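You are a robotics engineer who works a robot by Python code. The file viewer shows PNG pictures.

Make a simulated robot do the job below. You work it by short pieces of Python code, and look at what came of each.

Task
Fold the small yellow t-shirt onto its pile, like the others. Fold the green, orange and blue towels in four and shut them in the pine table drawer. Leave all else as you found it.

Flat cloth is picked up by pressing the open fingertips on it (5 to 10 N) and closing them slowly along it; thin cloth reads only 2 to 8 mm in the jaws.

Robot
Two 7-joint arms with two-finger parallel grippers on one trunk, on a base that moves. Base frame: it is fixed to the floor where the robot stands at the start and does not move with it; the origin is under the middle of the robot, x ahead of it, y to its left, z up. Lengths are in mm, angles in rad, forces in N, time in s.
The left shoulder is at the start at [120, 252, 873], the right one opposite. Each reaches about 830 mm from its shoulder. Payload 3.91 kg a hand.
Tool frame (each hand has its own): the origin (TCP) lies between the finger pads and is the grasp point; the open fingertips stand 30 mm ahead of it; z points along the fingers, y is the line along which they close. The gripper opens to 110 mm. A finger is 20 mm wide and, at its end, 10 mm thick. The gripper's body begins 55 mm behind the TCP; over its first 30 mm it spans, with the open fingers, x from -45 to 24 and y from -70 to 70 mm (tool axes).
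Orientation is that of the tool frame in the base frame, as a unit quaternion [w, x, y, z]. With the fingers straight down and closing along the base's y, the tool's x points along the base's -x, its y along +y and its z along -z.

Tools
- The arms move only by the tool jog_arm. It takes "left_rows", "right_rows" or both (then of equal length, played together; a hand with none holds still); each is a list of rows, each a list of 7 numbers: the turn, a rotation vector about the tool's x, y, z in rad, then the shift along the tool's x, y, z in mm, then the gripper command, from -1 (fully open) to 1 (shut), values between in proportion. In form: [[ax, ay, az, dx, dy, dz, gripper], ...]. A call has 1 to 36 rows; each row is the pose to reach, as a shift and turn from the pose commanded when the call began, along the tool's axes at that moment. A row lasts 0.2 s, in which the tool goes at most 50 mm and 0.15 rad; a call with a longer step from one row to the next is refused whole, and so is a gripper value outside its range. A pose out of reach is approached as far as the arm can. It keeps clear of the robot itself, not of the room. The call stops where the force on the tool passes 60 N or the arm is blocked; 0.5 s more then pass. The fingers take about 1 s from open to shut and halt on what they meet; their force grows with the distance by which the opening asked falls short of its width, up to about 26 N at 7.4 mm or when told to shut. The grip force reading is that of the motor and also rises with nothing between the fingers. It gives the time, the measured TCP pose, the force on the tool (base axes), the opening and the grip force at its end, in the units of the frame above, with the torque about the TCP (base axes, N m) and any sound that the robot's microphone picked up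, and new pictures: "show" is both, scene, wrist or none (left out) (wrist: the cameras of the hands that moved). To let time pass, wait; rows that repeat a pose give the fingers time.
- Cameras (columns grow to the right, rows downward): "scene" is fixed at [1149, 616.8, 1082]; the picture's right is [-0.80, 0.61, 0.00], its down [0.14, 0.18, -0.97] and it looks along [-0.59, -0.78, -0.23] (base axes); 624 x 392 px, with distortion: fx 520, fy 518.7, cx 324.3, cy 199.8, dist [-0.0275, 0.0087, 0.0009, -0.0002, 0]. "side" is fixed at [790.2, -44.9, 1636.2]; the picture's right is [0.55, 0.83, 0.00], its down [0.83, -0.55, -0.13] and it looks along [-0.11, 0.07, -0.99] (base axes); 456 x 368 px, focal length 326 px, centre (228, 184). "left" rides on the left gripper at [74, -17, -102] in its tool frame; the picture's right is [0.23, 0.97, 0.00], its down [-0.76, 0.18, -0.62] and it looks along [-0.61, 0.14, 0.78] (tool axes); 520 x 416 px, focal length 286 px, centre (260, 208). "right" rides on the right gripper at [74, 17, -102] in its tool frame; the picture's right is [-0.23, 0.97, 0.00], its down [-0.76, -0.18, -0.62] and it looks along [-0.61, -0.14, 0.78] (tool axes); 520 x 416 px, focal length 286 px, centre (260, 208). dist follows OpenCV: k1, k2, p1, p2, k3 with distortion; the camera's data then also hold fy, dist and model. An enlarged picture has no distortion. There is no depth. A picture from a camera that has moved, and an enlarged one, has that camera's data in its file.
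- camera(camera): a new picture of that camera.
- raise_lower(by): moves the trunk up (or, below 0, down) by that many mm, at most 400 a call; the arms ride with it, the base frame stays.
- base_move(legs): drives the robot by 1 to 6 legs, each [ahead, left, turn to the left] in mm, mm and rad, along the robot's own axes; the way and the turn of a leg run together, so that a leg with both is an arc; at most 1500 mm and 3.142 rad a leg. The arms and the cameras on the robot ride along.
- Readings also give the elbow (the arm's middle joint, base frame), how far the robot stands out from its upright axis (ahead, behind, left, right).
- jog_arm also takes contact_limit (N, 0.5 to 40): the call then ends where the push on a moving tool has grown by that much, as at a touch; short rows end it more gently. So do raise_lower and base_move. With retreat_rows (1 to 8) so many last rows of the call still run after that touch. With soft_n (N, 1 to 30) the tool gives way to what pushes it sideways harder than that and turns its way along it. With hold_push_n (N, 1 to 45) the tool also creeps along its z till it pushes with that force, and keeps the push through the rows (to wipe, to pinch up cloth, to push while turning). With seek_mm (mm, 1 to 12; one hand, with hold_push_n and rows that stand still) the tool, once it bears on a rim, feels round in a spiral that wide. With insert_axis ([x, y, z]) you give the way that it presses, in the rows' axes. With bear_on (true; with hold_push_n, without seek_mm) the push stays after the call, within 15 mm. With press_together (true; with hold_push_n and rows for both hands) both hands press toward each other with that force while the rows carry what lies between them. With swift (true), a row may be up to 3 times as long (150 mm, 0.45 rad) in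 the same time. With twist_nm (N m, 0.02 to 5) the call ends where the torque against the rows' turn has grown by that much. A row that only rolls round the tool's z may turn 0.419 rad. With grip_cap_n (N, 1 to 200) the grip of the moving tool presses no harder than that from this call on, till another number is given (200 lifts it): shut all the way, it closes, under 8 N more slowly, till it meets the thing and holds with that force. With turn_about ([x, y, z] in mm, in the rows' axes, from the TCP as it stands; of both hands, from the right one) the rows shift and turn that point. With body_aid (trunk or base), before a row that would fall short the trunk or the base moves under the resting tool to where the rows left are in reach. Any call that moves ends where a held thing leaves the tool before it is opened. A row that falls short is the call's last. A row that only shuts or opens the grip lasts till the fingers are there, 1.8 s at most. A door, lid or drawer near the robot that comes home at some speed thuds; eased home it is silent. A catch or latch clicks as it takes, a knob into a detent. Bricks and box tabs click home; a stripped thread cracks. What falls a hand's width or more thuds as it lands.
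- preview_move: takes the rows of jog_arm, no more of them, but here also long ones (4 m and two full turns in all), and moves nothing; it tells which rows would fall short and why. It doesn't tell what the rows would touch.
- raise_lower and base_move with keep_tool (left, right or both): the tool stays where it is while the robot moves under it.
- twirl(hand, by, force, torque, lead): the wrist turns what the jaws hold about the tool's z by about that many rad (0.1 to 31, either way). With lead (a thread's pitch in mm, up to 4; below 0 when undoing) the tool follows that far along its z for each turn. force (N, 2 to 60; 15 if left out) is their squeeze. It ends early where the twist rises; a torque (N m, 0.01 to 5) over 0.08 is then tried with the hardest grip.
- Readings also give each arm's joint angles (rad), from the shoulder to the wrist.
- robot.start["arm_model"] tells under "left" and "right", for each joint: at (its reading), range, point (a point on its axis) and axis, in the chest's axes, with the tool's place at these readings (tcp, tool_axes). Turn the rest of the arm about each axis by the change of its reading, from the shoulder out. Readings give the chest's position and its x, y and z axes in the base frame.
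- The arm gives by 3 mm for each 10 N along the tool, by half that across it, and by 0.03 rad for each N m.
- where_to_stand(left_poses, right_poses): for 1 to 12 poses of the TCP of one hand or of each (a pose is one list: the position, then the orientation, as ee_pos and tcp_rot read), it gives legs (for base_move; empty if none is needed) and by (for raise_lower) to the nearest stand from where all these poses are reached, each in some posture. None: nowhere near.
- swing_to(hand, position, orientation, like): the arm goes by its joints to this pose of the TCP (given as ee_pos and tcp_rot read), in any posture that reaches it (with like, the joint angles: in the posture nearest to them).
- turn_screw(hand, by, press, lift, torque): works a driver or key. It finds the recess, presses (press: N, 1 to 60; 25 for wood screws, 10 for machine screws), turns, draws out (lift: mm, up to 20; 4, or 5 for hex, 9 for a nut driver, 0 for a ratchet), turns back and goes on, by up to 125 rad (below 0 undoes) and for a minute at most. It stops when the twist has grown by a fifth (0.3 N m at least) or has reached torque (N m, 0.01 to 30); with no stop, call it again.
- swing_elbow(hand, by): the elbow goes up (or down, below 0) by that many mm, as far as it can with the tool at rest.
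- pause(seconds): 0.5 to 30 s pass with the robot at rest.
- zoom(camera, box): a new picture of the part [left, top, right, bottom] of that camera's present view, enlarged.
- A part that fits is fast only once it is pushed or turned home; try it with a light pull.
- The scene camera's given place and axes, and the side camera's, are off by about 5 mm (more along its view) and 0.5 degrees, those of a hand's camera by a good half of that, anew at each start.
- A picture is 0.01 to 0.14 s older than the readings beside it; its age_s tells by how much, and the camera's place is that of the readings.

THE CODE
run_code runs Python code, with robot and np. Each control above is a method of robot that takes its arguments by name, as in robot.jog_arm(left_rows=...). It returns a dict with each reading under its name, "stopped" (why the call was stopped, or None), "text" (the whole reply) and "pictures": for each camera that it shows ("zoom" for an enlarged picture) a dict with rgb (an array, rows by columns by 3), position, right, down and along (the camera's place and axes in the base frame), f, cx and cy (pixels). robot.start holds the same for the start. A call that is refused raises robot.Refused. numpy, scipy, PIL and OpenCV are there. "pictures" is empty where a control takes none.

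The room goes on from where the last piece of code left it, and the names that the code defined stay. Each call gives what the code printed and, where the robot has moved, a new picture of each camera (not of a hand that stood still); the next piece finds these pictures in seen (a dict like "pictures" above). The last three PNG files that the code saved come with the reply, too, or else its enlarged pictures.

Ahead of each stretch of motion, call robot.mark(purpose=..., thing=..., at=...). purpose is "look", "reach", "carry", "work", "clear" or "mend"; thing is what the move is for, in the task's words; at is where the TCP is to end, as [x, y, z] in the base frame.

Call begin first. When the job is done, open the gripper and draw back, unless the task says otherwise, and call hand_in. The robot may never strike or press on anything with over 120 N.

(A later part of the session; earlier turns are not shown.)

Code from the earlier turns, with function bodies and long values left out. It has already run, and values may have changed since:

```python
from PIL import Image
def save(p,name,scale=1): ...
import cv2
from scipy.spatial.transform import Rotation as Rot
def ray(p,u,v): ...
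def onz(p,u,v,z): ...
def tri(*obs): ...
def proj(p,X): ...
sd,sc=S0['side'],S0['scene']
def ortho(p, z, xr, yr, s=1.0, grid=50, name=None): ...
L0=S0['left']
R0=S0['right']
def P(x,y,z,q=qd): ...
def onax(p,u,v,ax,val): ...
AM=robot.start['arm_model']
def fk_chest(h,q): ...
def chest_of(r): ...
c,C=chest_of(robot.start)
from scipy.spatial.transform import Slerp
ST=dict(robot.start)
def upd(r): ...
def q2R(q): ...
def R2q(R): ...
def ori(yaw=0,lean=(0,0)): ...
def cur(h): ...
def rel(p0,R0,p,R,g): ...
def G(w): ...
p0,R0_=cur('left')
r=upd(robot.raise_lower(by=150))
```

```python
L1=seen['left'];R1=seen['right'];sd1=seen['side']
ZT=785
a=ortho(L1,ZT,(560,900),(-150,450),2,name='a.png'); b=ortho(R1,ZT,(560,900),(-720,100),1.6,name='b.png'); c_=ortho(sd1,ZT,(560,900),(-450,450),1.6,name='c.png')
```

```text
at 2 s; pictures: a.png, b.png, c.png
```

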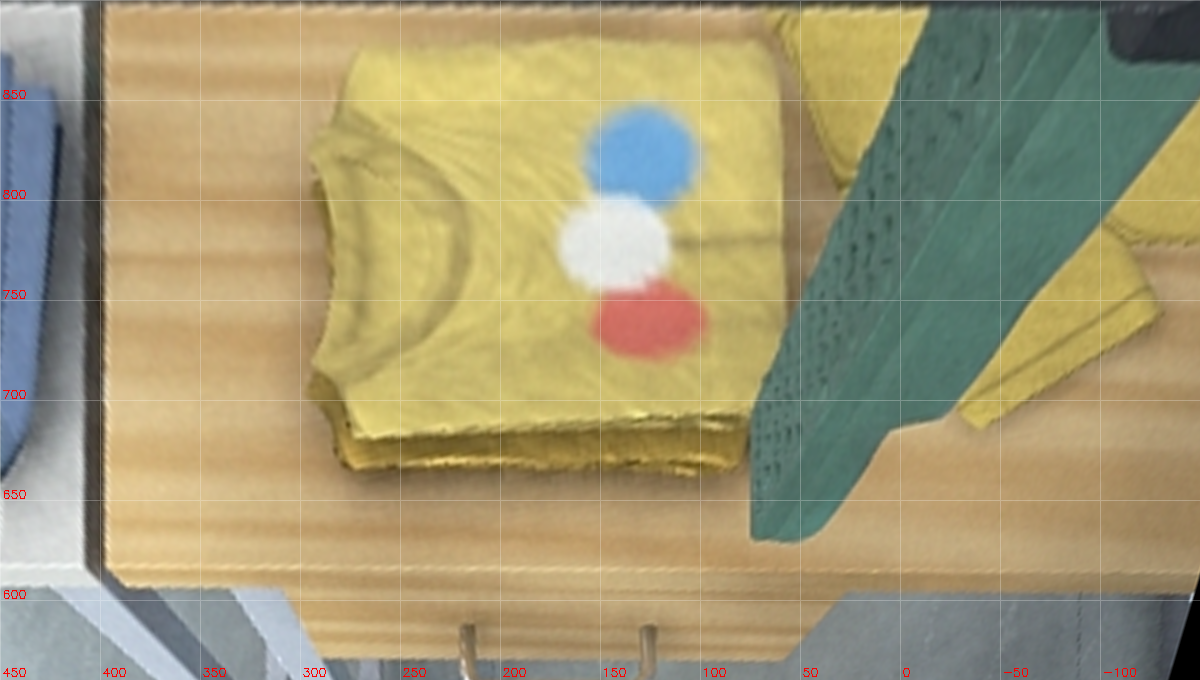

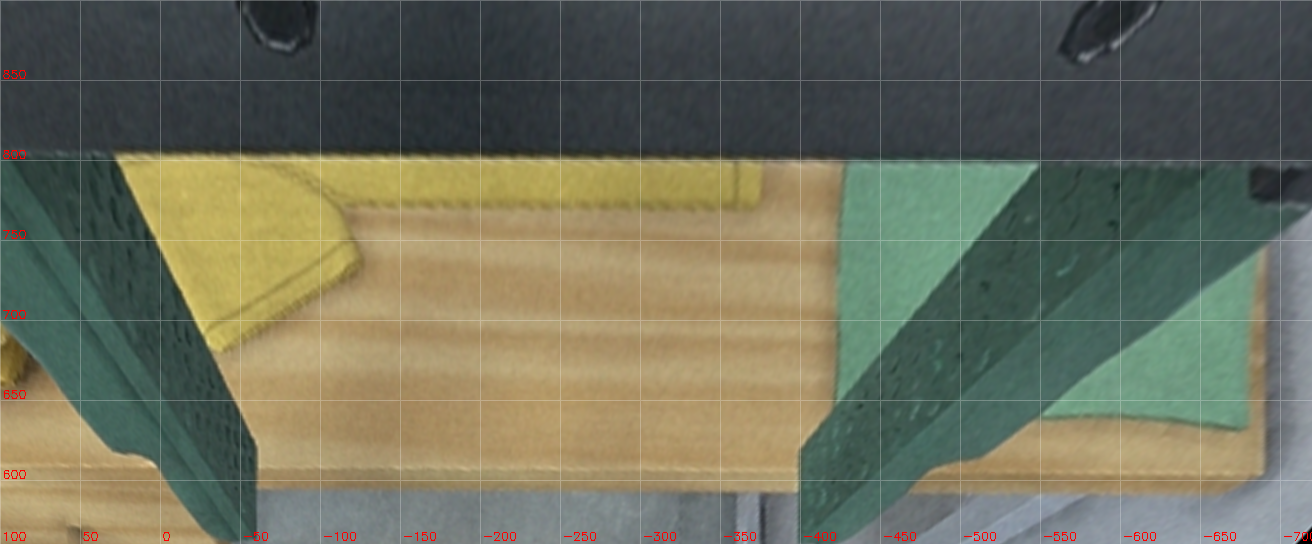

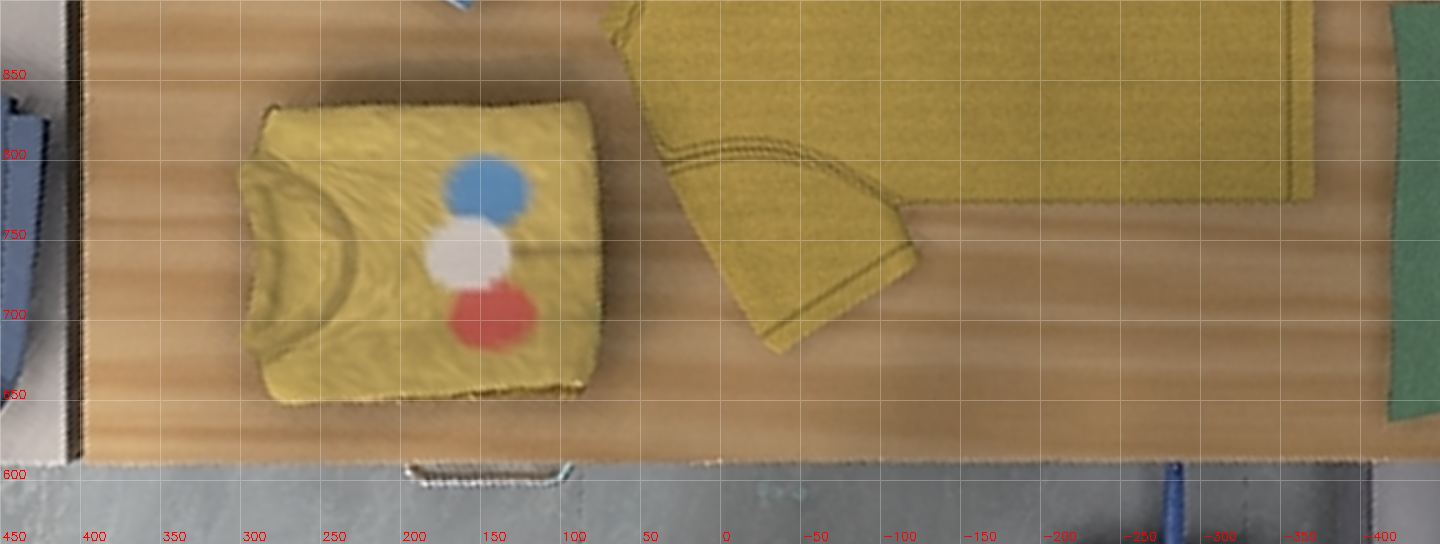

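```python
HS=('left','right')
def tcp_of(tip,R): return np.array(tip,float)-30*R.apply([0,0,1])
def tip_now(h):
    p,R=cur(h); return p+30*R.apply([0,0,1])
def K(tip,R,w): return (tcp_of(tip,R),R,w)
def prev(off=(0,0,0),**keys):
    kw={}
    for h,ks in keys.items():
        p0,R0=cur(h); kw[h+'_rows']=[rel(p0,R0,k[0]-np.array(off,float),k[1],-1) for k in ks]
    return robot.preview_move(**kw)['text']
def foldkeys(start,end,yaw,lean_end,h,n=6,z0=ZT,zend=12,lean0=(0,0),w=0,yaw1=None):
    start=np.array(start,float); end=np.array(end,float); ks=[]
    for i in range(1,n+1):
        t=i/n; s=(1-np.cos(np.pi*t))/2
        xy=start+(end-start)*s; z=z0+h*np.sin(np.pi*t)+zend*t
        l=np.array(lean0,float)+(np.array(lean_end,float)-np.array(lean0,float))*min(1,t*1.15)
        ks.append(K([xy[0],xy[1],z],ori(yaw if yaw1 is None else yaw+(yaw1-yaw)*t,l),w))
    return ks
for bx,by in ((380,-160),(400,-160),(420,-170)):
  for tl in (20,30):
    Lk=[K([712,-44,900],ori(257.5),40),K([712,-44,ZT],ori(257.5),40)]+foldkeys((730,-48),(965,-48),257.5,(-tl,0),100)
    Rk=[K([798,-347,900],ori(135),40),K([798,-347,ZT],ori(135),40)]+foldkeys((811,-334),(885,-334),135,(-35,0),40)
    print(bx,tl,prev((bx,by,0),left=Lk,right=Rk))
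```

```text
380 20 every row is in reach
380 30 every row is in reach
400 20 every row is in reach
400 30 every row is in reach
420 20 left hand would fall short: row 2 (row 2: joint 4 at its end (1 is at the shoulder); short by 96.0 mm and 0.0 rad; another posture of the arm reaches the last pose; with body_aid the robot looks for a place from which the rows are in reach)
420 30 left hand would fall short: row 2 (row 2: joint 4 at its end (1 is at the shoulder); short by 96.0 mm and 0.0 rad; another posture of the arm reaches the last pose; with body_aid the robot looks for a place from which the rows are in reach)
at 2 s; pictures: scene, side
```

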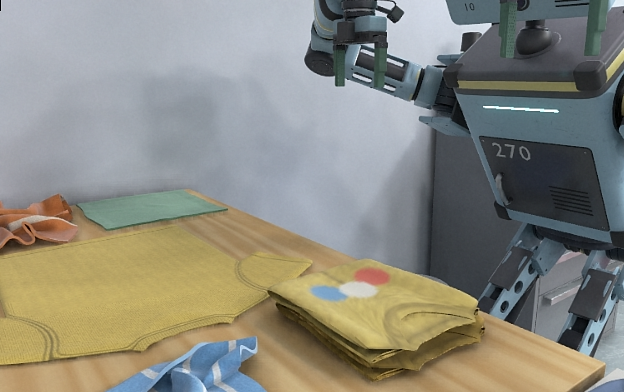

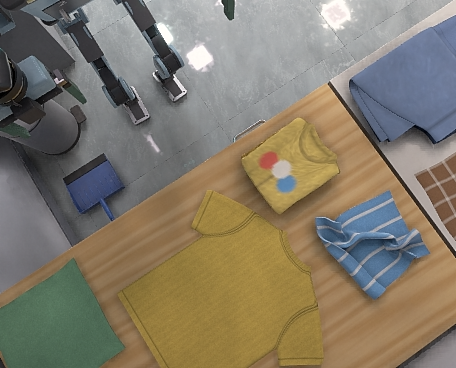

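```python
def brief(r):
    upd(r)
    print('t',r.get('t'),'stopped:',r.get('stopped'),'base',r.get('robot x, y, heading'))
    for h in HS:
        if h+'_ee_pos' in r:
            print(' ',h,'tip',tip_now(h).round(1),'F',r.get(h+'_ft_force'),'w',r.get(h+'_grip_width'),'gf',r.get(h+'_finger_force'),'elb',r.get(h+'_elbow'),'q',r.get(h+'_joint angles'))
    known={'stopped','text','t','pictures','trunk travel left (down, up)','robot x, y, heading','stands out','chest position','chest axes'}
    for k,v in r.items():
        if k not in known and not any(k==h+s for h in HS for s in('_ee_pos','_tcp_rot','_ft_force','_ft_torque','_grip_width','_finger_force','_joint angles','_elbow')): print('  *',k,v)
    return r
robot.mark(purpose='reach',thing='small yellow t-shirt',at=[860,60,1134])
r=brief(robot.base_move(legs=[[383,-158,0]])); print(r['text'])
```

```text
t 8.6 stopped: stopped in leg 1: the robot was blocked (the scanner: something stands in the base's way); the commanded pose is now the measured one base [217.3, -91.3, 0.005]
  left tip [ 694.   131.1 1104.5] F [-0.1, 0.2, -0.4] w 110.0 gf 0.0 elb [528.9, 349.1, 1182.0] q [2.745, 0.679, -1.475, 1.571, -1.086, 2.007, -2.124]
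  right tip [ 658.  -293.1 1056.5] F [0.0, 0.0, -0.3] w 110.0 gf 0.1 elb [544.8, -543.1, 1135.0] q [2.548, 0.737, -1.274, 1.833, -1.121, 2.007, -1.894]
  * stops so far 1
  * stopped in leg 1 the robot was blocked (the scanner: something stands in the base's way); the commanded pose is now the measured one
t: 8.6
left_ee_pos: [693.9, 131.0, 1134.5]
left_tcp_rot: [0.001, 0.002, 1.0, 0.001]
left_ft_force: [-0.1, 0.2, -0.4]
left_ft_torque: [-0.02, -0.01, 0.01]
left_grip_width: 110.0
left_finger_force: 0.0
left_joint angles: [2.745, 0.679, -1.475, 1.571, -1.086, 2.007, -2.124]
left_elbow: [528.9, 349.1, 1182.0]
right_ee_pos: [657.8, -293.0, 1086.5]
right_tcp_rot: [0.003, 0.002, 1.0, -0.001]
right_ft_force: [0.0, 0.0, -0.3]
right_ft_torque: [0.01, 0.0, 0.02]
right_grip_width: 110.0
right_finger_force: 0.1
right_joint angles: [2.548, 0.737, -1.274, 1.833, -1.121, 2.007, -1.894]
right_elbow: [544.8, -543.1, 1135.0]
trunk travel left (down, up): [-288.0, 226.0]
robot x, y, heading: [217.3, -91.3, 0.005]
stands out: [530.0, 320.0, 510.0, 530.0]
chest position: [282.5, -89.8, 1039.2]
chest axes: [[0.8269, 0.0033, -0.5623], [-0.004, 1.0, 0.0], [0.5623, 0.0023, 0.8269]]
stops so far: 1
stopped in leg 1: the robot was blocked (the scanner: something stands in the base's way); the commanded pose is now the measured one
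at 9 s; pictures: scene, right, left, side
```

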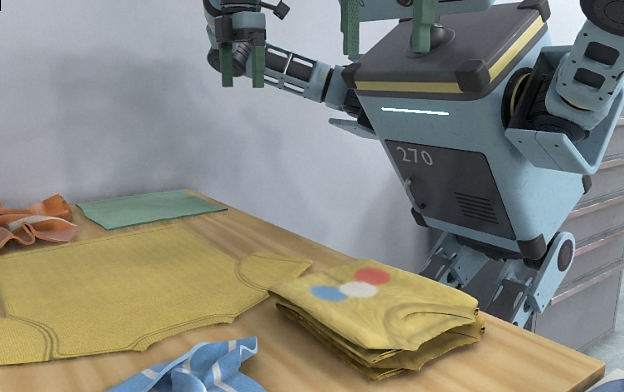

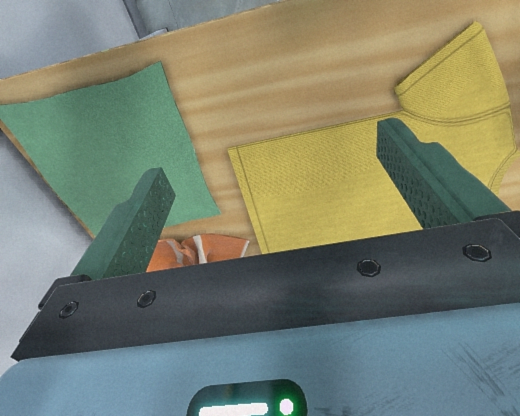

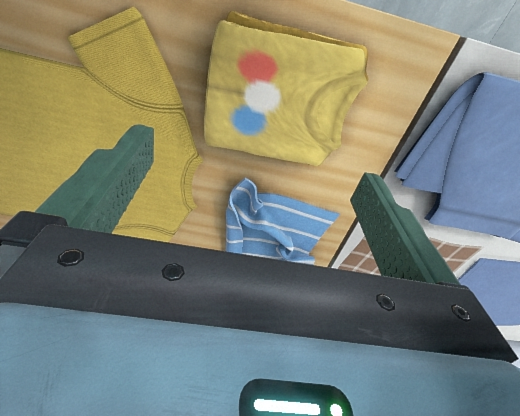

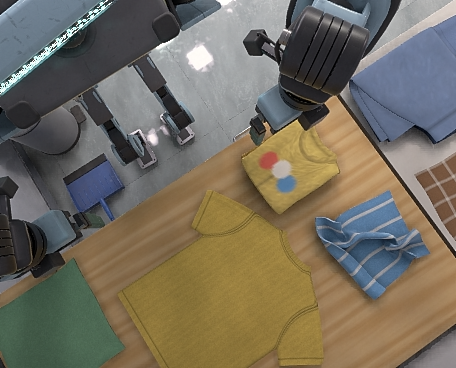

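```python
L2=seen['left'];R2=seen['right']
def base(): return np.array(ST['robot x, y, heading'],float)
b=base()
for bx,by in ((385,-80),(400,-80)):
  for tl in (20,30):
    Lk=[K([712,-44,900],ori(257.5),40),K([712,-44,ZT],ori(257.5),40)]+foldkeys((730,-48),(965,-48),257.5,(-tl,0),100)
    Rk=[K([798,-347,900],ori(135),40),K([798,-347,ZT],ori(135),40)]+foldkeys((811,-334),(885,-334),135,(-35,0),40)
    print(bx,tl,prev((bx-b[0],by-b[1],0),left=Lk,right=Rk))
ortho(L2,ZT,(600,1150),(-250,450),1.6,name='a.png'); ortho(R2,ZT,(600,1150),(-720,100),1.6,name='b.png');
```

```text
385 20 every row is in reach
385 30 left hand would fall short: row 8 (row 8: the arm is stretched; short by 16.0 mm and 0.0 rad; the last pose is in reach with the trunk moved by -50.0 mm; with body_aid the robot looks for a place from which the rows are in reach)
400 20 every row is in reach
400 30 every row is in reach
at 9 s; pictures: scene, side, a.png, b.png
```

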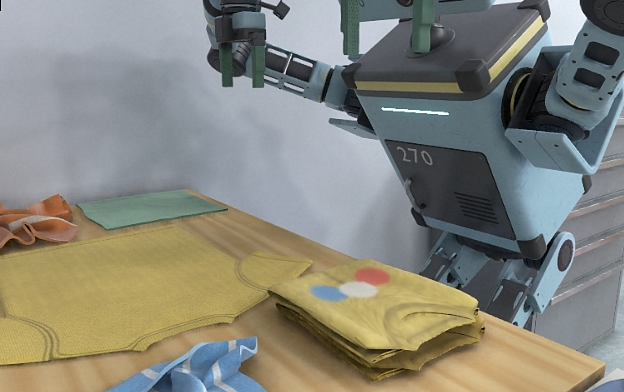

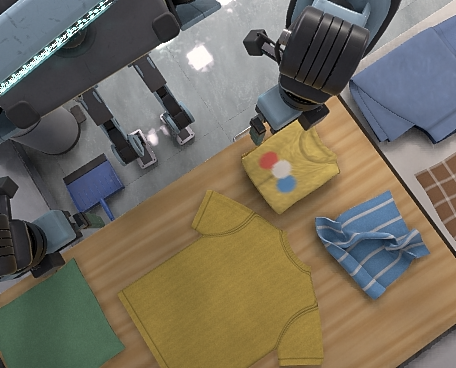

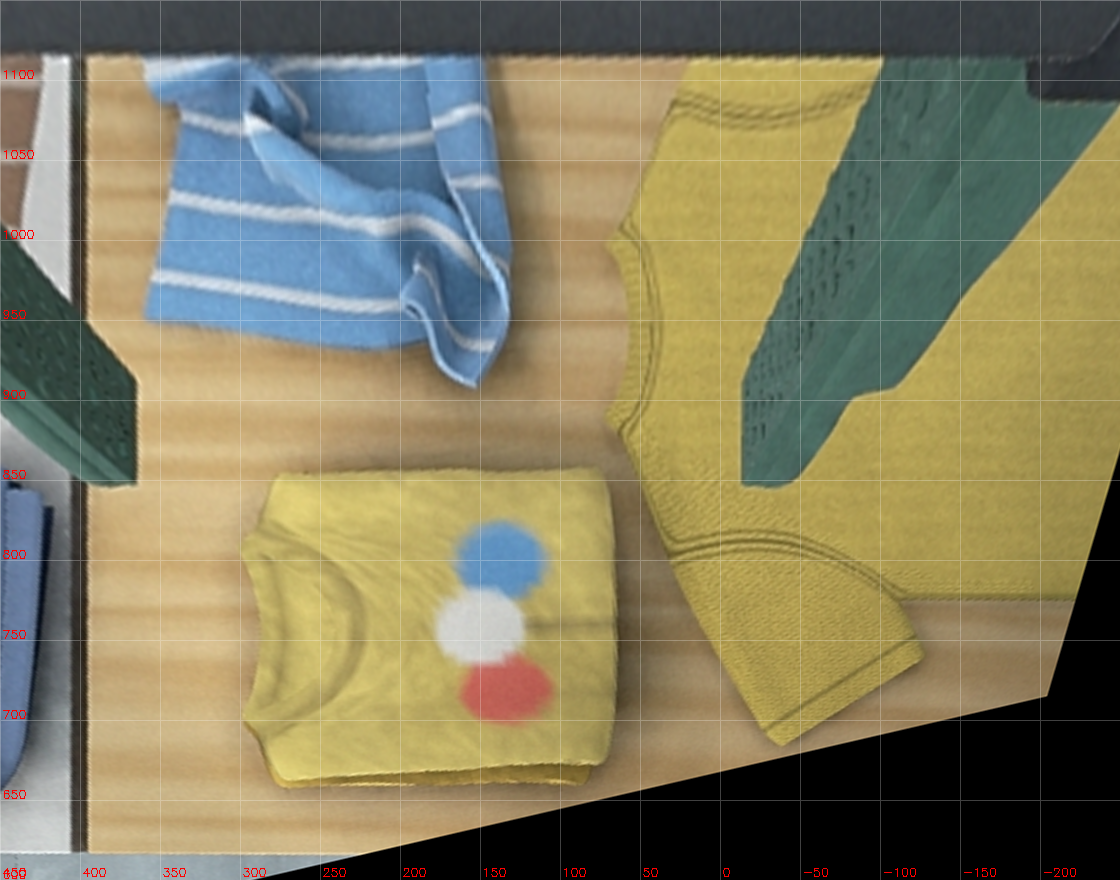

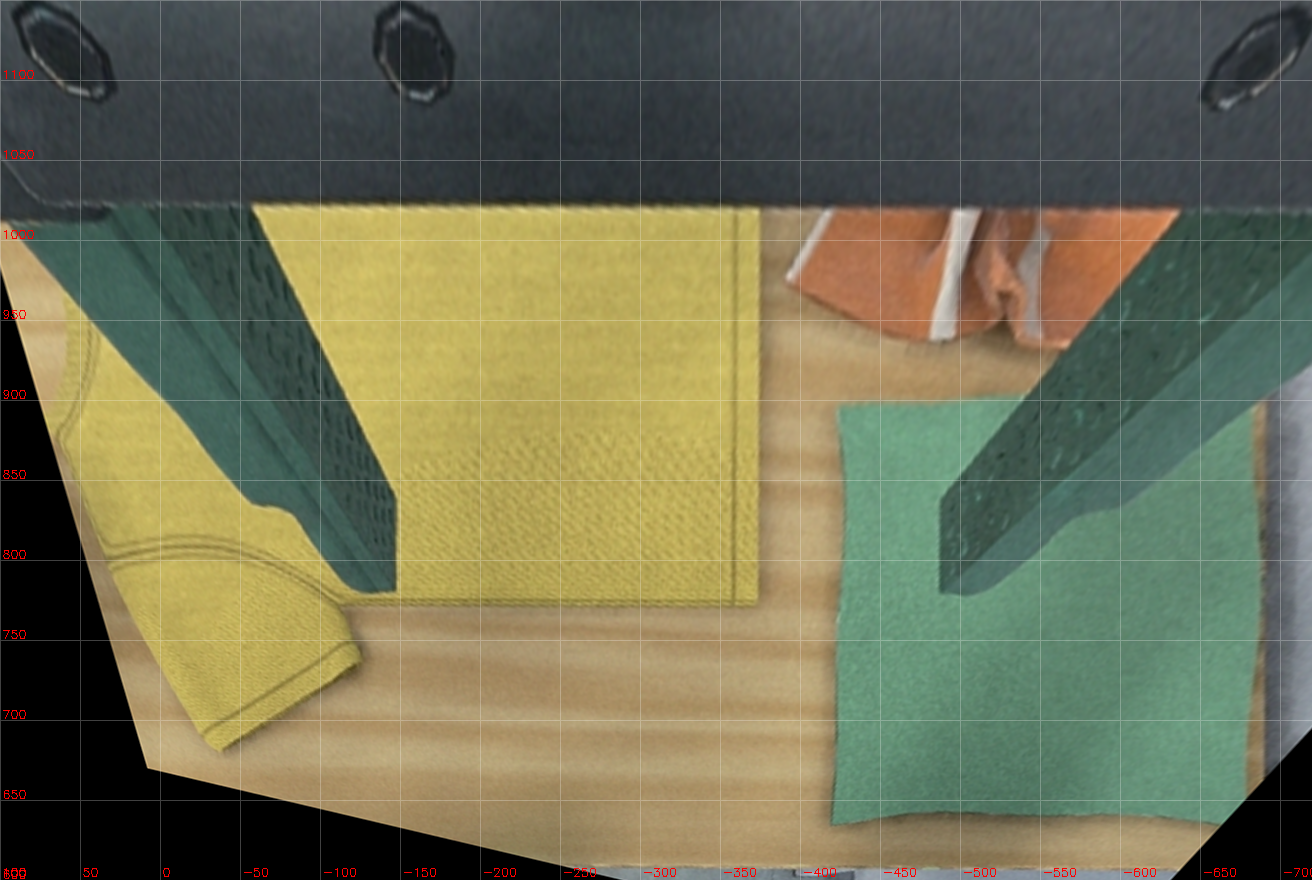

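```python
def drive_to(x,y,hd=0.0,**kw):
    b=base(); c,s=np.cos(b[2]),np.sin(b[2]); d=np.array([x,y])-b[:2]
    return brief(robot.base_move(legs=[[float(c*d[0]+s*d[1]),float(-s*d[0]+c*d[1]),float(hd-b[2])]],**kw))
robot.mark(purpose='reach',thing='small yellow t-shirt',at=[876,145,1134])
r=drive_to(398,-76)
```

```text
t 10.7 stopped: None base [395.8, -76.5, -0.002]
  left tip [ 875.   141.8 1104.6] F [-0.1, 0.1, 0.0] w 110.0 gf 0.1 elb [712.0, 361.0, 1182.1] q [2.745, 0.679, -1.475, 1.571, -1.086, 2.007, -2.124]
  right tip [ 836.1 -281.8 1056.6] F [0.3, 0.0, -0.1] w 110.0 gf 0.0 elb [721.1, -531.1, 1134.9] q [2.548, 0.735, -1.274, 1.833, -1.121, 2.007, -1.894]
  * stops so far 1
at 11 s; pictures: scene, right, left, side
```

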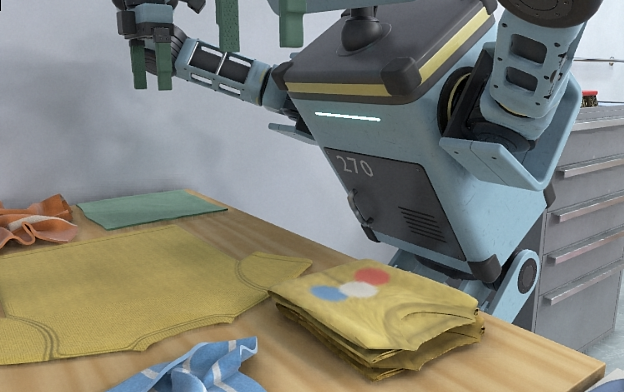

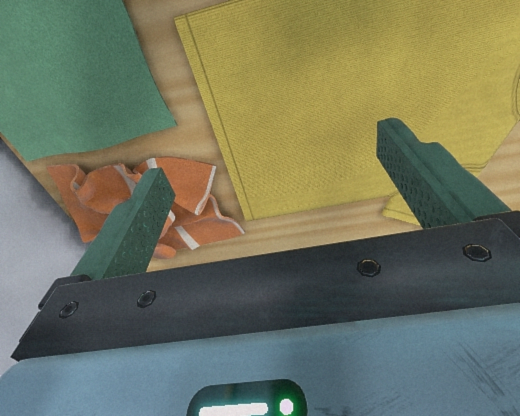

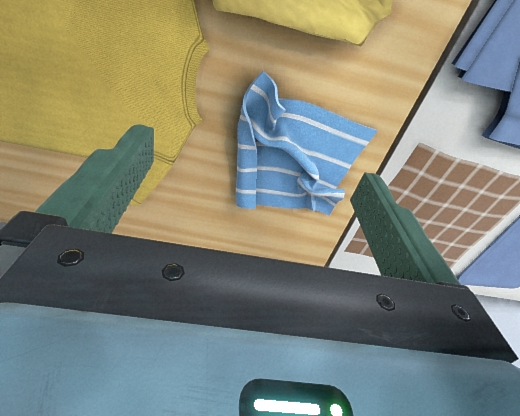

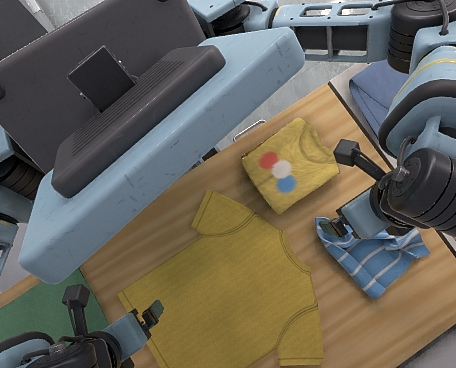

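```python
L3=seen['left'];R3=seen['right']
Zo3=robot.zoom(camera='right',box=[30,130,260,290])['pictures']['zoom']
Zb3=robot.zoom(camera='left',box=[210,55,400,225])['pictures']['zoom']
ortho(Zo3,ZT+10,(880,1280),(-750,-330),2.2,name='a.png'); ortho(Zb3,ZT+10,(860,1220),(80,420),2.5,name='b.png')
ortho(R3,ZT,(740,1280),(-450,150),1.8,name='c.png')
from scipy.interpolate import PchipInterpolator
def plan(keys,vmax=35.,wmax=0.13,counts=None):
    """keys: {hand:[(tcp,R,width),...]} equal lengths. Smooth rows through the keys."""
    hs=list(keys); n=len(keys[hs[0]]); seq={}
    for h in hs:
        p0,R0=cur(h); seq[h]=[(p0,R0,GW[h])]+list(keys[h])
    if counts is None:
        counts=[]
        for i in range(n):
            c=1
            for h in hs:
                a,b=seq[h][i],seq[h][i+1]
                c=max(c,np.linalg.norm(b[0]-a[0])/vmax,(a[1].inv()*b[1]).magnitude()/wmax)
            counts.append(int(np.ceil(c)))
    while True:
        T=np.concatenate([[0],np.cumsum(counts)]); ts=np.arange(1,T[-1]+1); out={}; bad=None
        for h in hs:
            P=np.array([k[0] for k in seq[h]])
            if n>1: pos=PchipInterpolator(T,P)(ts)
            else: pos=P[0]+(P[1]-P[0])*(ts/T[-1])[:,None]
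            Rs=Slerp(T,Rot.concatenate([k[1] for k in seq[h]]))(ts)
            ws=np.interp(ts,T,[k[2] for k in seq[h]])
            d=np.linalg.norm(np.diff(np.vstack([P[0],pos]),axis=0),axis=1)
            if d.max()>48: bad=int(np.searchsorted(T,ts[d.argmax()])-1)
            out[h]=[rel(P[0],seq[h][0][1],pos[i],Rs[i],G(ws[i])) for i in range(len(ts))]
        if bad is None: return out
        counts=list(counts); counts[bad]+=1
GW={'left':110.,'right':110.}
def go(vmax=35.,wmax=0.13,counts=None,dry=False,opts=None,hold=0,**keys):
    rows=plan(keys,vmax,wmax,counts)
    for h in rows: rows[h]+= [rows[h][-1]]*hold
    n=len(next(iter(rows.values())))
    kw={h+'_rows':v for h,v in rows.items()}
    assert n<=36, f'{n} rows'
    t=robot.preview_move(**kw)['text']
    if dry or 'every row is in reach' not in t:
        print(n,'rows;',t)
        if dry or not (opts or {}).get('body_aid'): return None
    r=robot.jog_arm(**kw,**(opts or {}))
    for h in keys: GW[h]=keys[h][-1][2]
    return brief(r)
print(go(dry=True,left=[K([722,-36,ZT+110],ori(257.5),40),K([716,-45,ZT+45],ori(257.5),40)],right=[K([798,-345,ZT+110],ori(135),40),K([796,-349,ZT+45],ori(135),40)]))
```

```text
13 rows; every row is in reach
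None
at 11 s; pictures: scene, side, a.png, b.png, c.png
```

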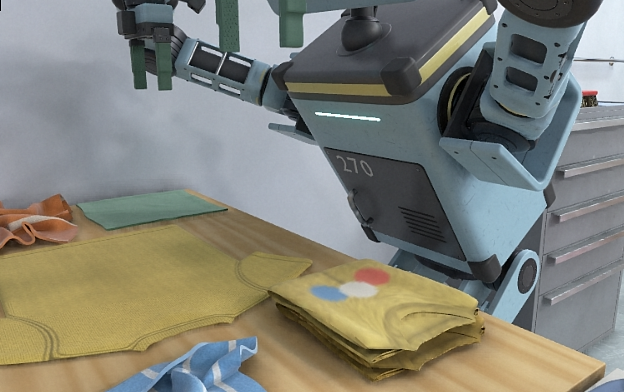

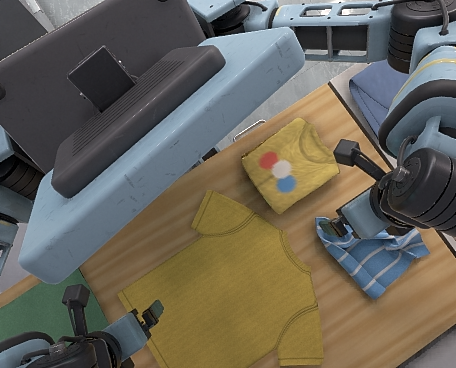

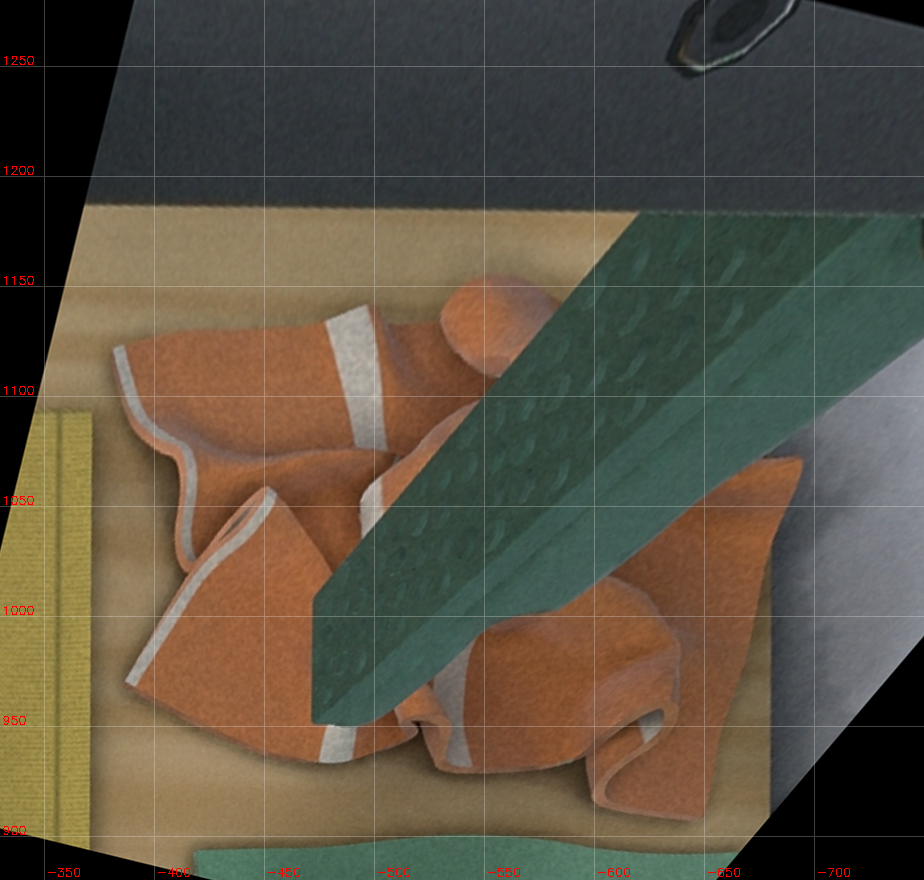

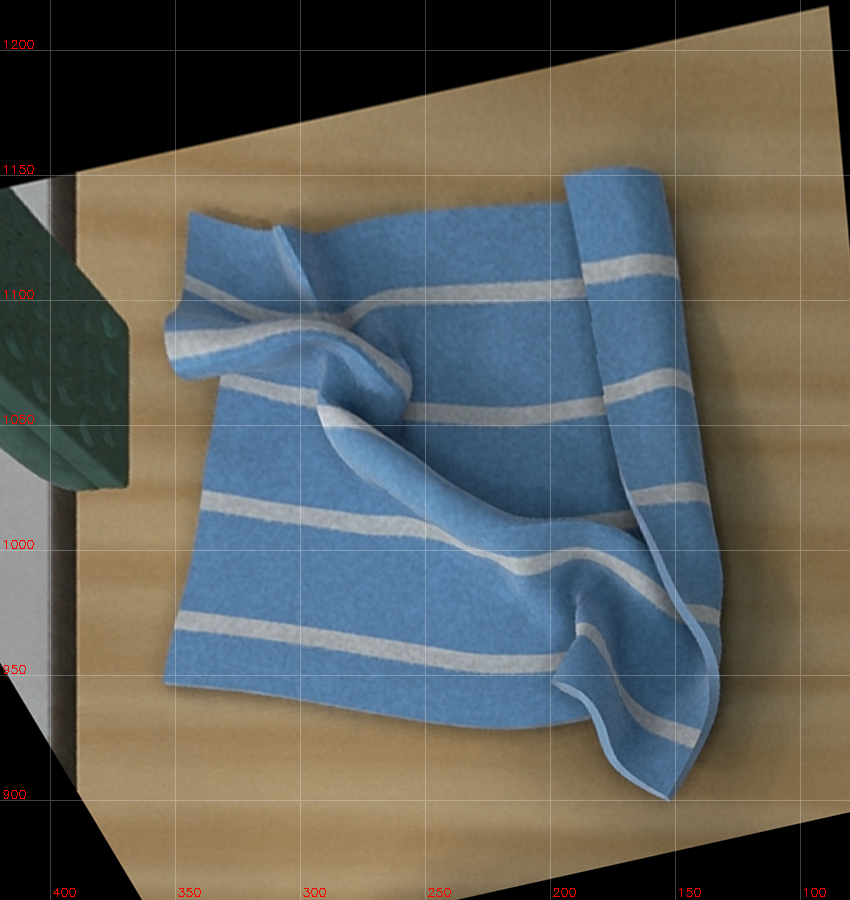

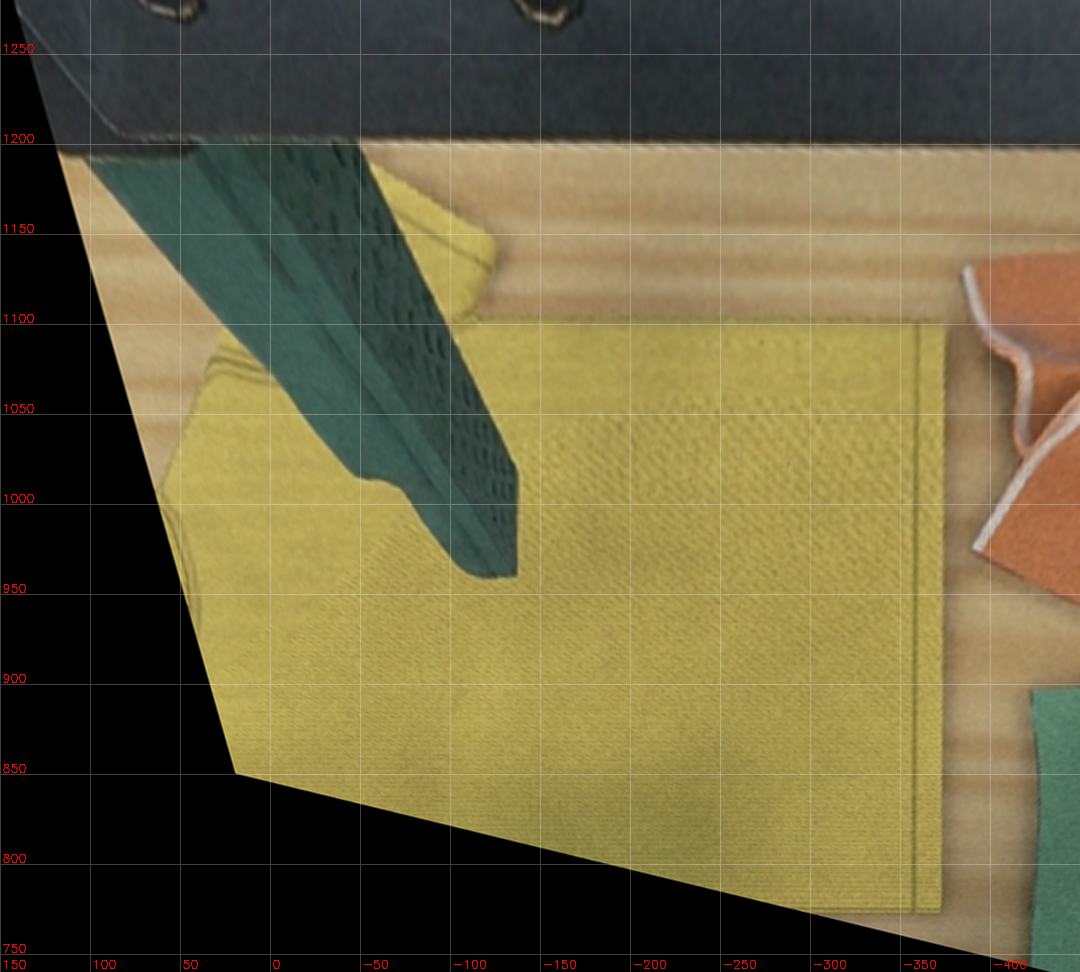

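```python
robot.mark(purpose='reach',thing='small yellow t-shirt: near sleeve and hem corner',at=[715,-45,ZT+30])
r=go(left=[K([725,-32,ZT+100],ori(257.5),42),K([715,-45,ZT+22],ori(257.5),40)],right=[K([798,-345,ZT+100],ori(135),42),K([796,-349,ZT+22],ori(135),40)])
```

```text
t 14.2 stopped: None base [396.1, -76.5, -0.002]
  left tip [715.8 -45.2 806.8] F [-0.2, 0.0, -0.2] w 39.1 gf 0.0 elb [793.1, 236.0, 1128.2] q [2.501, 0.269, -1.852, 2.276, -1.436, 1.225, 0.155]
  right tip [ 796.5 -349.1  806.7] F [0.1, 0.2, -0.1] w 39.1 gf 0.1 elb [644.8, -617.9, 1035.1] q [2.224, 1.136, -1.637, 2.293, -1.562, 1.545, -1.201]
  * left joints allow a turn about the tool's z of [3.142, -2.967]
  * right joints allow a turn about the tool's z of [4.189, -1.745]
  * stops so far 1
at 14 s; pictures: scene, right, left, side
```

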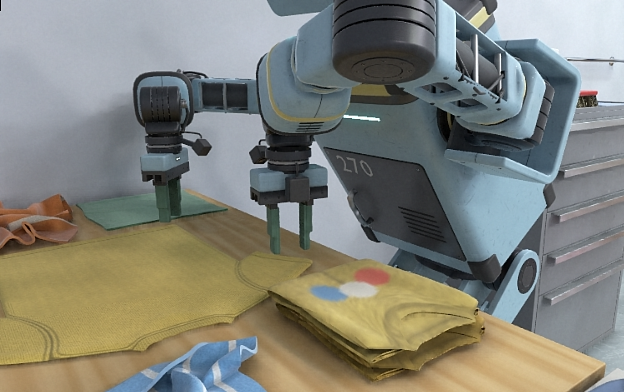

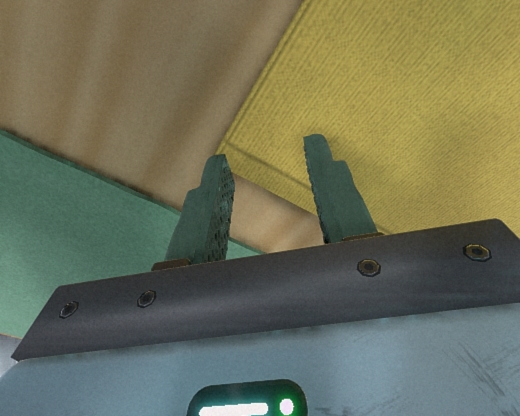

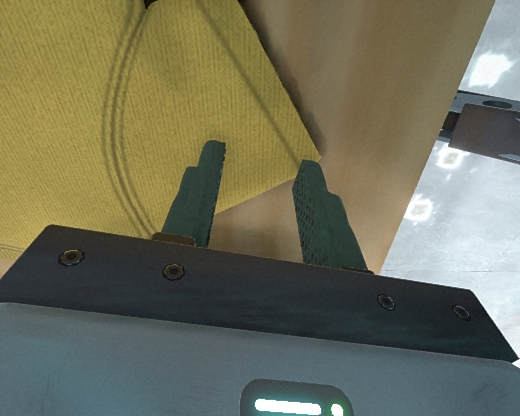

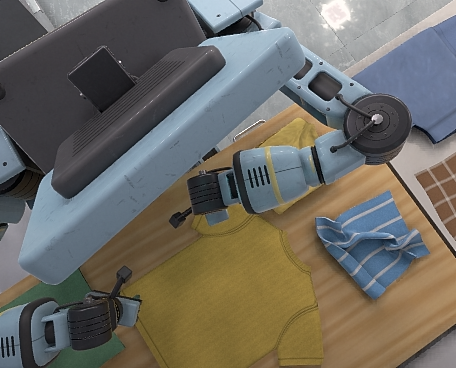

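```python
def footprint(h,pic,z,name,tip=None,R=None,w=None,span=90,s=4):
    if tip is None: tip=tip_now(h)
    if R is None: R=cur(h)[1]
    if w is None: w=ST[h+'_grip_width']
    xr=(tip[0]-span,tip[0]+span); yr=(tip[1]-span,tip[1]+span)
    im=ortho(pic,z,xr,yr,s,grid=20)
    for sg in(-1,1):
        pts=[np.array(tip)+R.apply([a,sg*(w/2+b),0]) for a,b in((-10,0),(10,0),(10,10),(-10,10))]
        pp=np.array([[(yr[1]-p[1])*s,(xr[1]-p[0])*s] for p in pts]).astype(np.int32)
        cv2.polylines(im,[pp],True,(255,0,255),1)
    if name: Image.fromarray(im).save(name)
    return im
def both_fp(z,name='a.png',**kw):
    Image.fromarray(np.hstack([footprint(h,seen[h],z,None,**kw) for h in HS])).save(name)
both_fp(ZT)
print(onz(seen['left'],322,157,ZT),onz(seen['right'],212,166,ZT))
```

```text
[677.90742586 -37.57992999 785.        ] [ 777.57034396 -377.3199694   785.        ]
at 14 s; pictures: a.png
```

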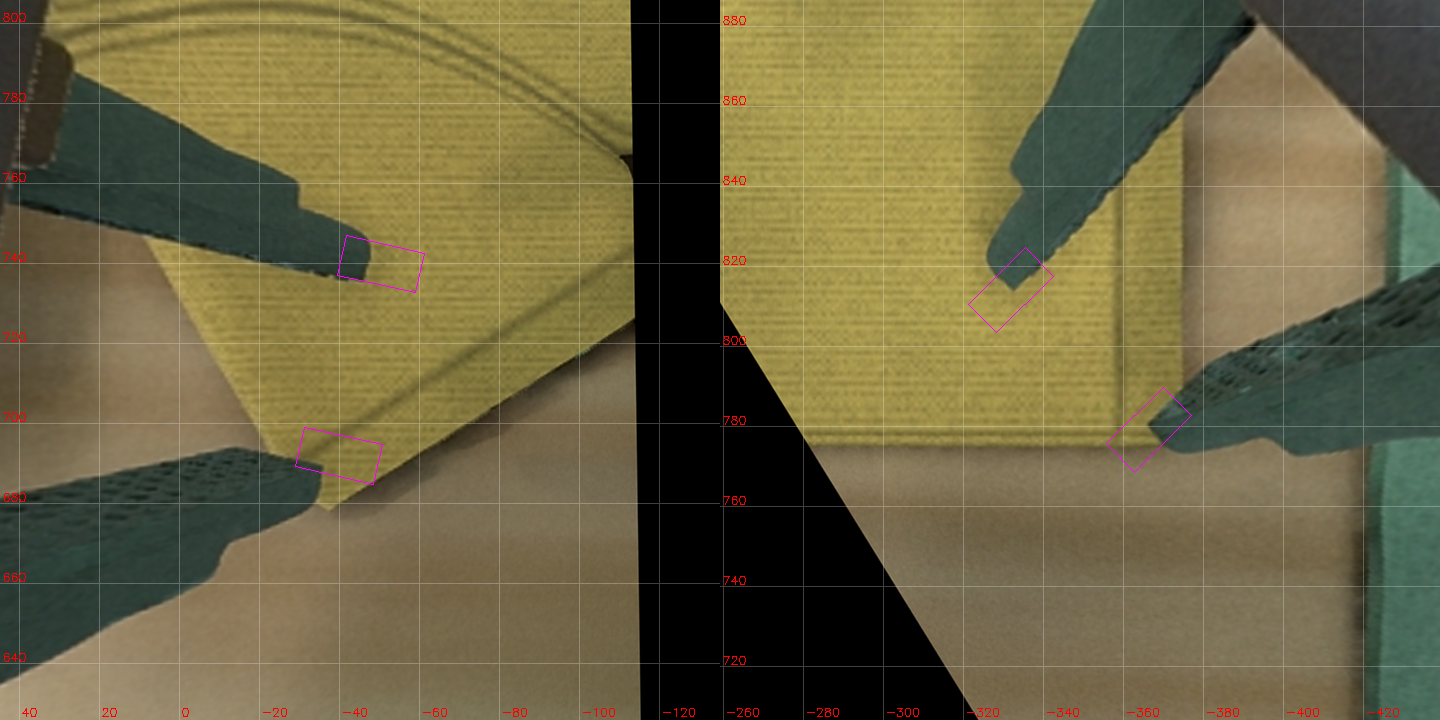

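```python
def press(tips,n=7,still=6,move=2,force=7):
    kw={}
    for h,t in tips.items():
        p0,R0=cur(h); p=tcp_of(t,R0)
        rows=[rel(p0,R0,p0+(p-p0)*(i+1)/move,R0,G(GW[h])) for i in range(move)]
        kw[h+'_rows']=rows+[rows[-1]]*still
    return brief(robot.jog_arm(**kw,hold_push_n=force))
robot.mark(purpose='reach',thing='small yellow t-shirt: near sleeve and hem corner',at=[714,-45,ZT+30])
r=press({'left':[713.5,-45,ZT+12],'right':[799,-350,ZT+12]},move=1,still=6)
both_fp(ZT)
```

```text
t 15.9 stopped: None base [396.0, -76.5, -0.002]
  left tip [713.2 -44.1 782.1] F [0.8, 0.2, 3.3] w 38.9 gf 0.0 elb [798.9, 231.1, 1112.0] q [2.454, 0.253, -1.899, 2.279, -1.517, 1.201, 0.188]
  right tip [ 798.6 -349.9  783. ] F [0.1, -0.8, 6.1] w 39.1 gf 0.4 elb [646.1, -616.8, 1024.9] q [2.168, 1.131, -1.66, 2.281, -1.628, 1.504, -1.206]
  * left_mean force [0.08, 0.09, 0.08]
  * right_mean force [0.12, -0.21, 1.38]
  * left joints allow a turn about the tool's z of [3.142, -2.793]
  * right joints allow a turn about the tool's z of [4.189, -1.745]
  * stops so far 1
at 16 s; pictures: scene, right, left, side, a.png
```

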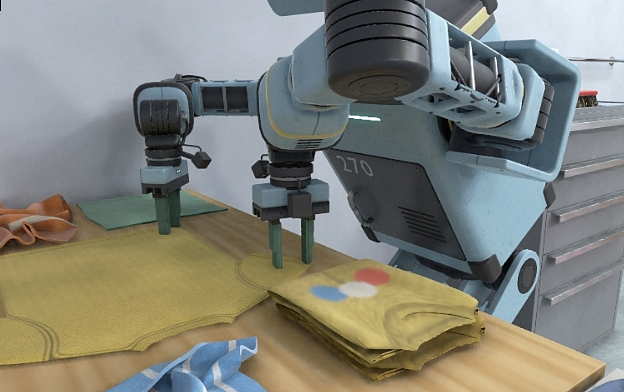

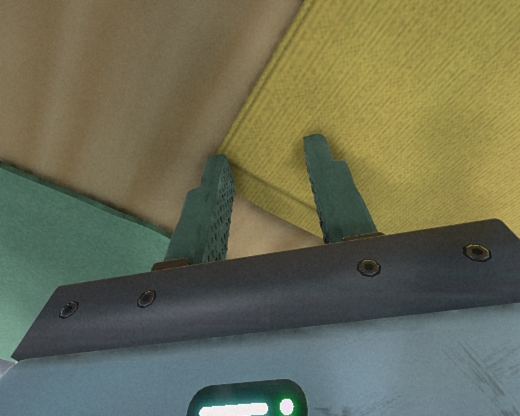

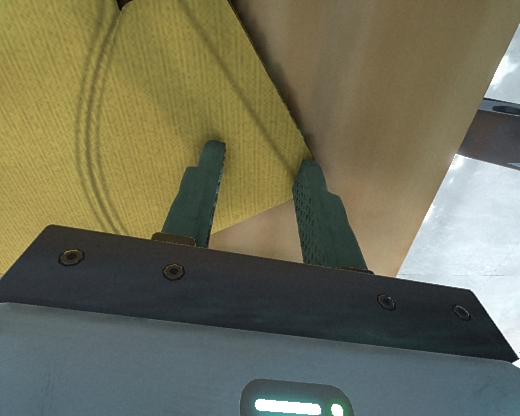

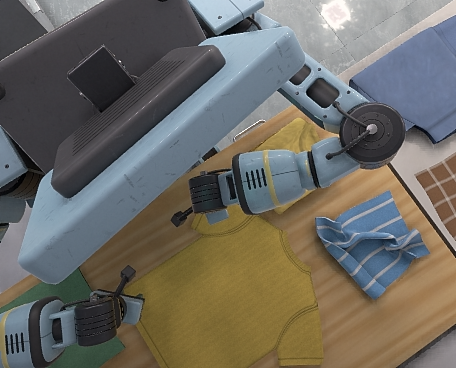

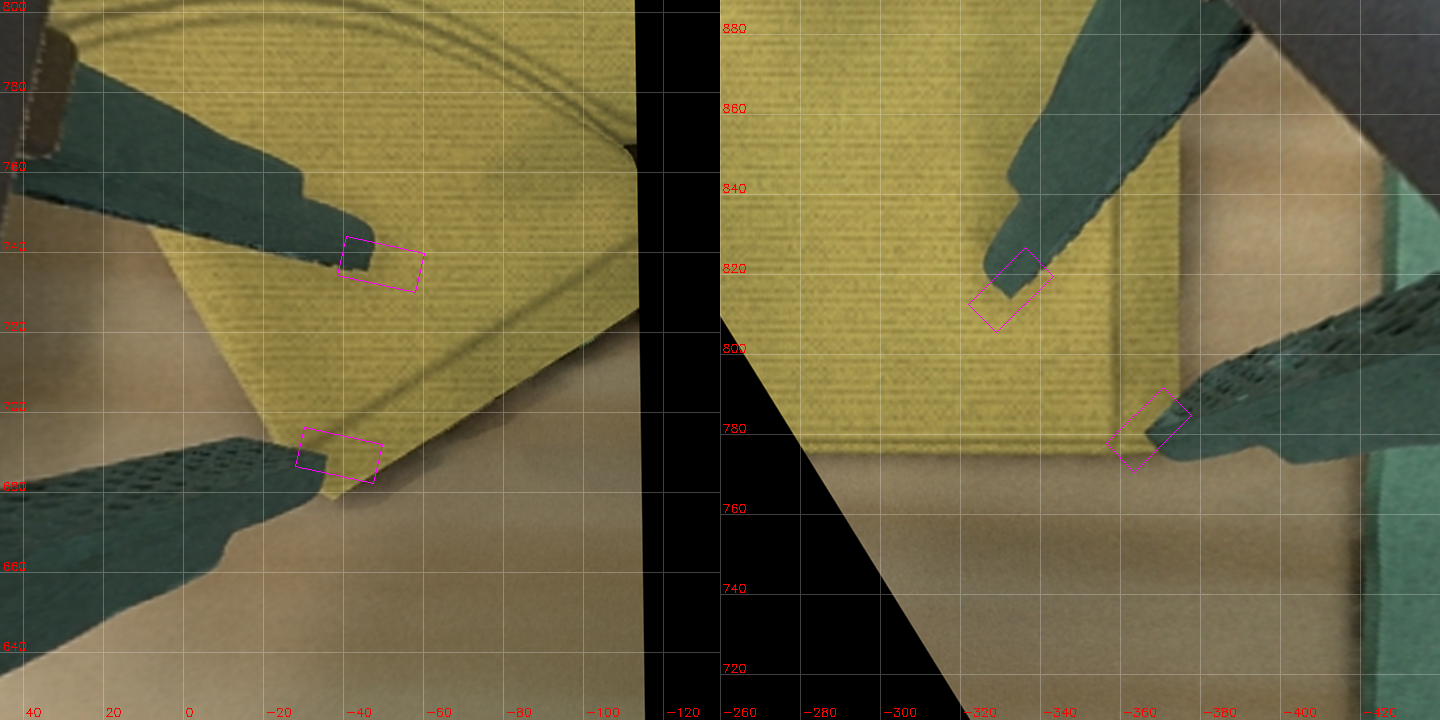

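```python
ZT=782
def pinch(dirs,force=7,pre=2,step=5,shift=0.5,tail=2,show=None):
    """close under a push; the hand moves along dirs[h] by shift*(closing), so the inner finger stays."""
    kw={}; n=int(np.ceil(max(GW[h] for h in dirs)/step))
    for h,d in dirs.items():
        p0,R0=cur(h); w0=GW[h]; d=np.array(list(d)+[0]*(3-len(d)),float)
        if np.linalg.norm(d)>0: d=d/np.linalg.norm(d)
        sh=shift[h] if isinstance(shift,dict) else shift
        rows=[rel(p0,R0,p0,R0,G(w0))]*pre
        for i in range(1,n+1):
            w=w0*(1-i/n); rows.append(rel(p0,R0,p0+d*sh*min(w0-w,w0-4),R0,G(w)))
        kw[h+'_rows']=rows+[rows[-1]]*tail
    r=robot.jog_arm(**kw,hold_push_n=force)
    for h in dirs: GW[h]=0.
    return brief(r)
robot.mark(purpose='work',thing='small yellow t-shirt: pinch the near side',at=[730,-48,ZT+30])
r=pinch({'left':(0.976,-0.217),'right':(1,1)})
```

```text
t 18.8 stopped: None base [396.1, -76.5, -0.002]
  left tip [729.3 -48.9 781.9] F [-1.6, 0.7, 5.4] w 2.5 gf 26.3 elb [799.9, 233.0, 1108.1] q [2.442, 0.258, -1.897, 2.225, -1.503, 1.208, 0.124]
  right tip [ 810.8 -337.4  783.1] F [-1.2, -1.3, 7.4] w 3.4 gf 26.0 elb [664.2, -605.9, 1025.0] q [2.162, 1.07, -1.653, 2.239, -1.628, 1.511, -1.19]
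  * left_mean force [-1.85, 0.75, 6.97]
  * right_mean force [-0.99, -1.37, 6.08]
  * left joints allow a turn about the tool's z of [3.142, -2.793]
  * right joints allow a turn about the tool's z of [4.189, -1.745]
  * stops so far 1
at 19 s; pictures: scene, right, left, side
```

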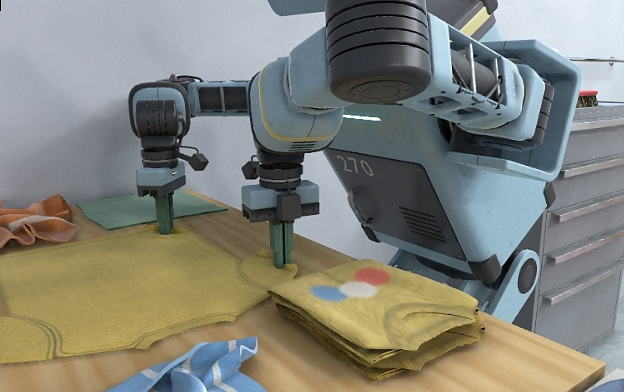

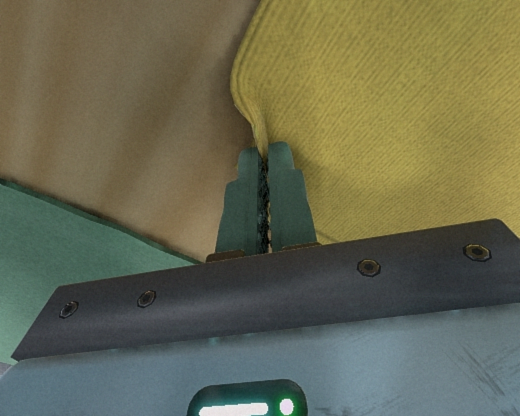

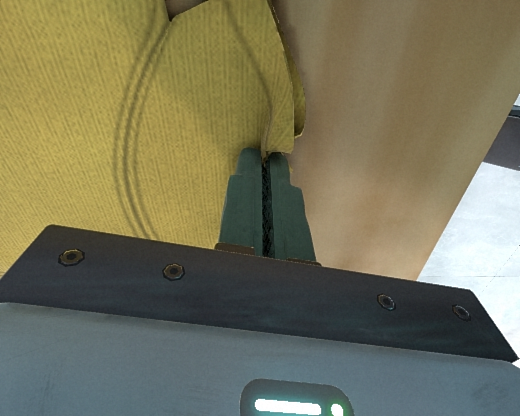

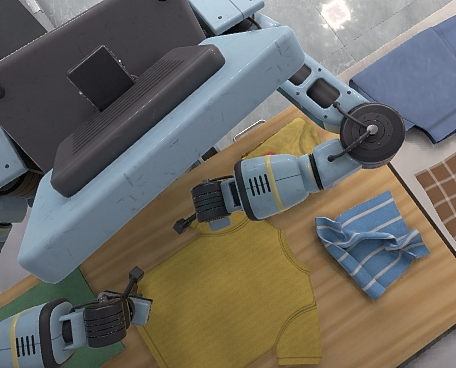

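```python
def arc(start,end,yaw,lean1,h,ts,z0=None,zend=12,lean0=(0,0),w=0,yaw1=None,lp=1.0):
    if z0 is None: z0=ZT
    start=np.array(start,float); end=np.array(end,float); ks=[]
    for t in ts:
        s=(1-np.cos(np.pi*t))/2
        xy=start+(end-start)*s; z=z0+h*np.sin(np.pi*t)+zend*t
        l=np.array(lean0,float)+(np.array(lean1,float)-np.array(lean0,float))*min(1,t*lp)
        ks.append(K([xy[0],xy[1],z],ori(yaw if yaw1 is None else yaw+(yaw1-yaw)*t,l),w))
    return ks
robot.mark(purpose='work',thing='small yellow t-shirt: fold the near side over',at=[975,-49,ZT+40])
ts=[0.15,0.3,0.45,0.6]
r=go(vmax=22,left=arc((729,-49),(962,-49),257.5,(-27,0),100,ts,lp=1.15),right=arc((811,-337),(886,-337),135,(-42,0),38,ts,lp=1.2))
```

```text
t 21.7 stopped: None base [396.1, -76.5, -0.002]
  left tip [882.1 -49.1 881.7] F [-0.8, 0.5, -0.7] w 2.4 gf 26.3 elb [802.9, 220.0, 1100.1] q [2.402, 0.225, -1.719, 1.408, -1.037, 1.646, -0.621]
  right tip [ 860.7 -336.6  822.5] F [-0.1, 0.3, 0.2] w 3.2 gf 25.6 elb [737.1, -539.2, 1034.0] q [2.204, 0.77, -1.669, 1.583, -1.152, 1.85, -1.508]
  * left joints allow a turn about the tool's z of [2.443, -4.014]
  * right joints allow a turn about the tool's z of [4.712, -1.571]
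  * stops so far 1
at 22 s; pictures: scene, right, left, side
```

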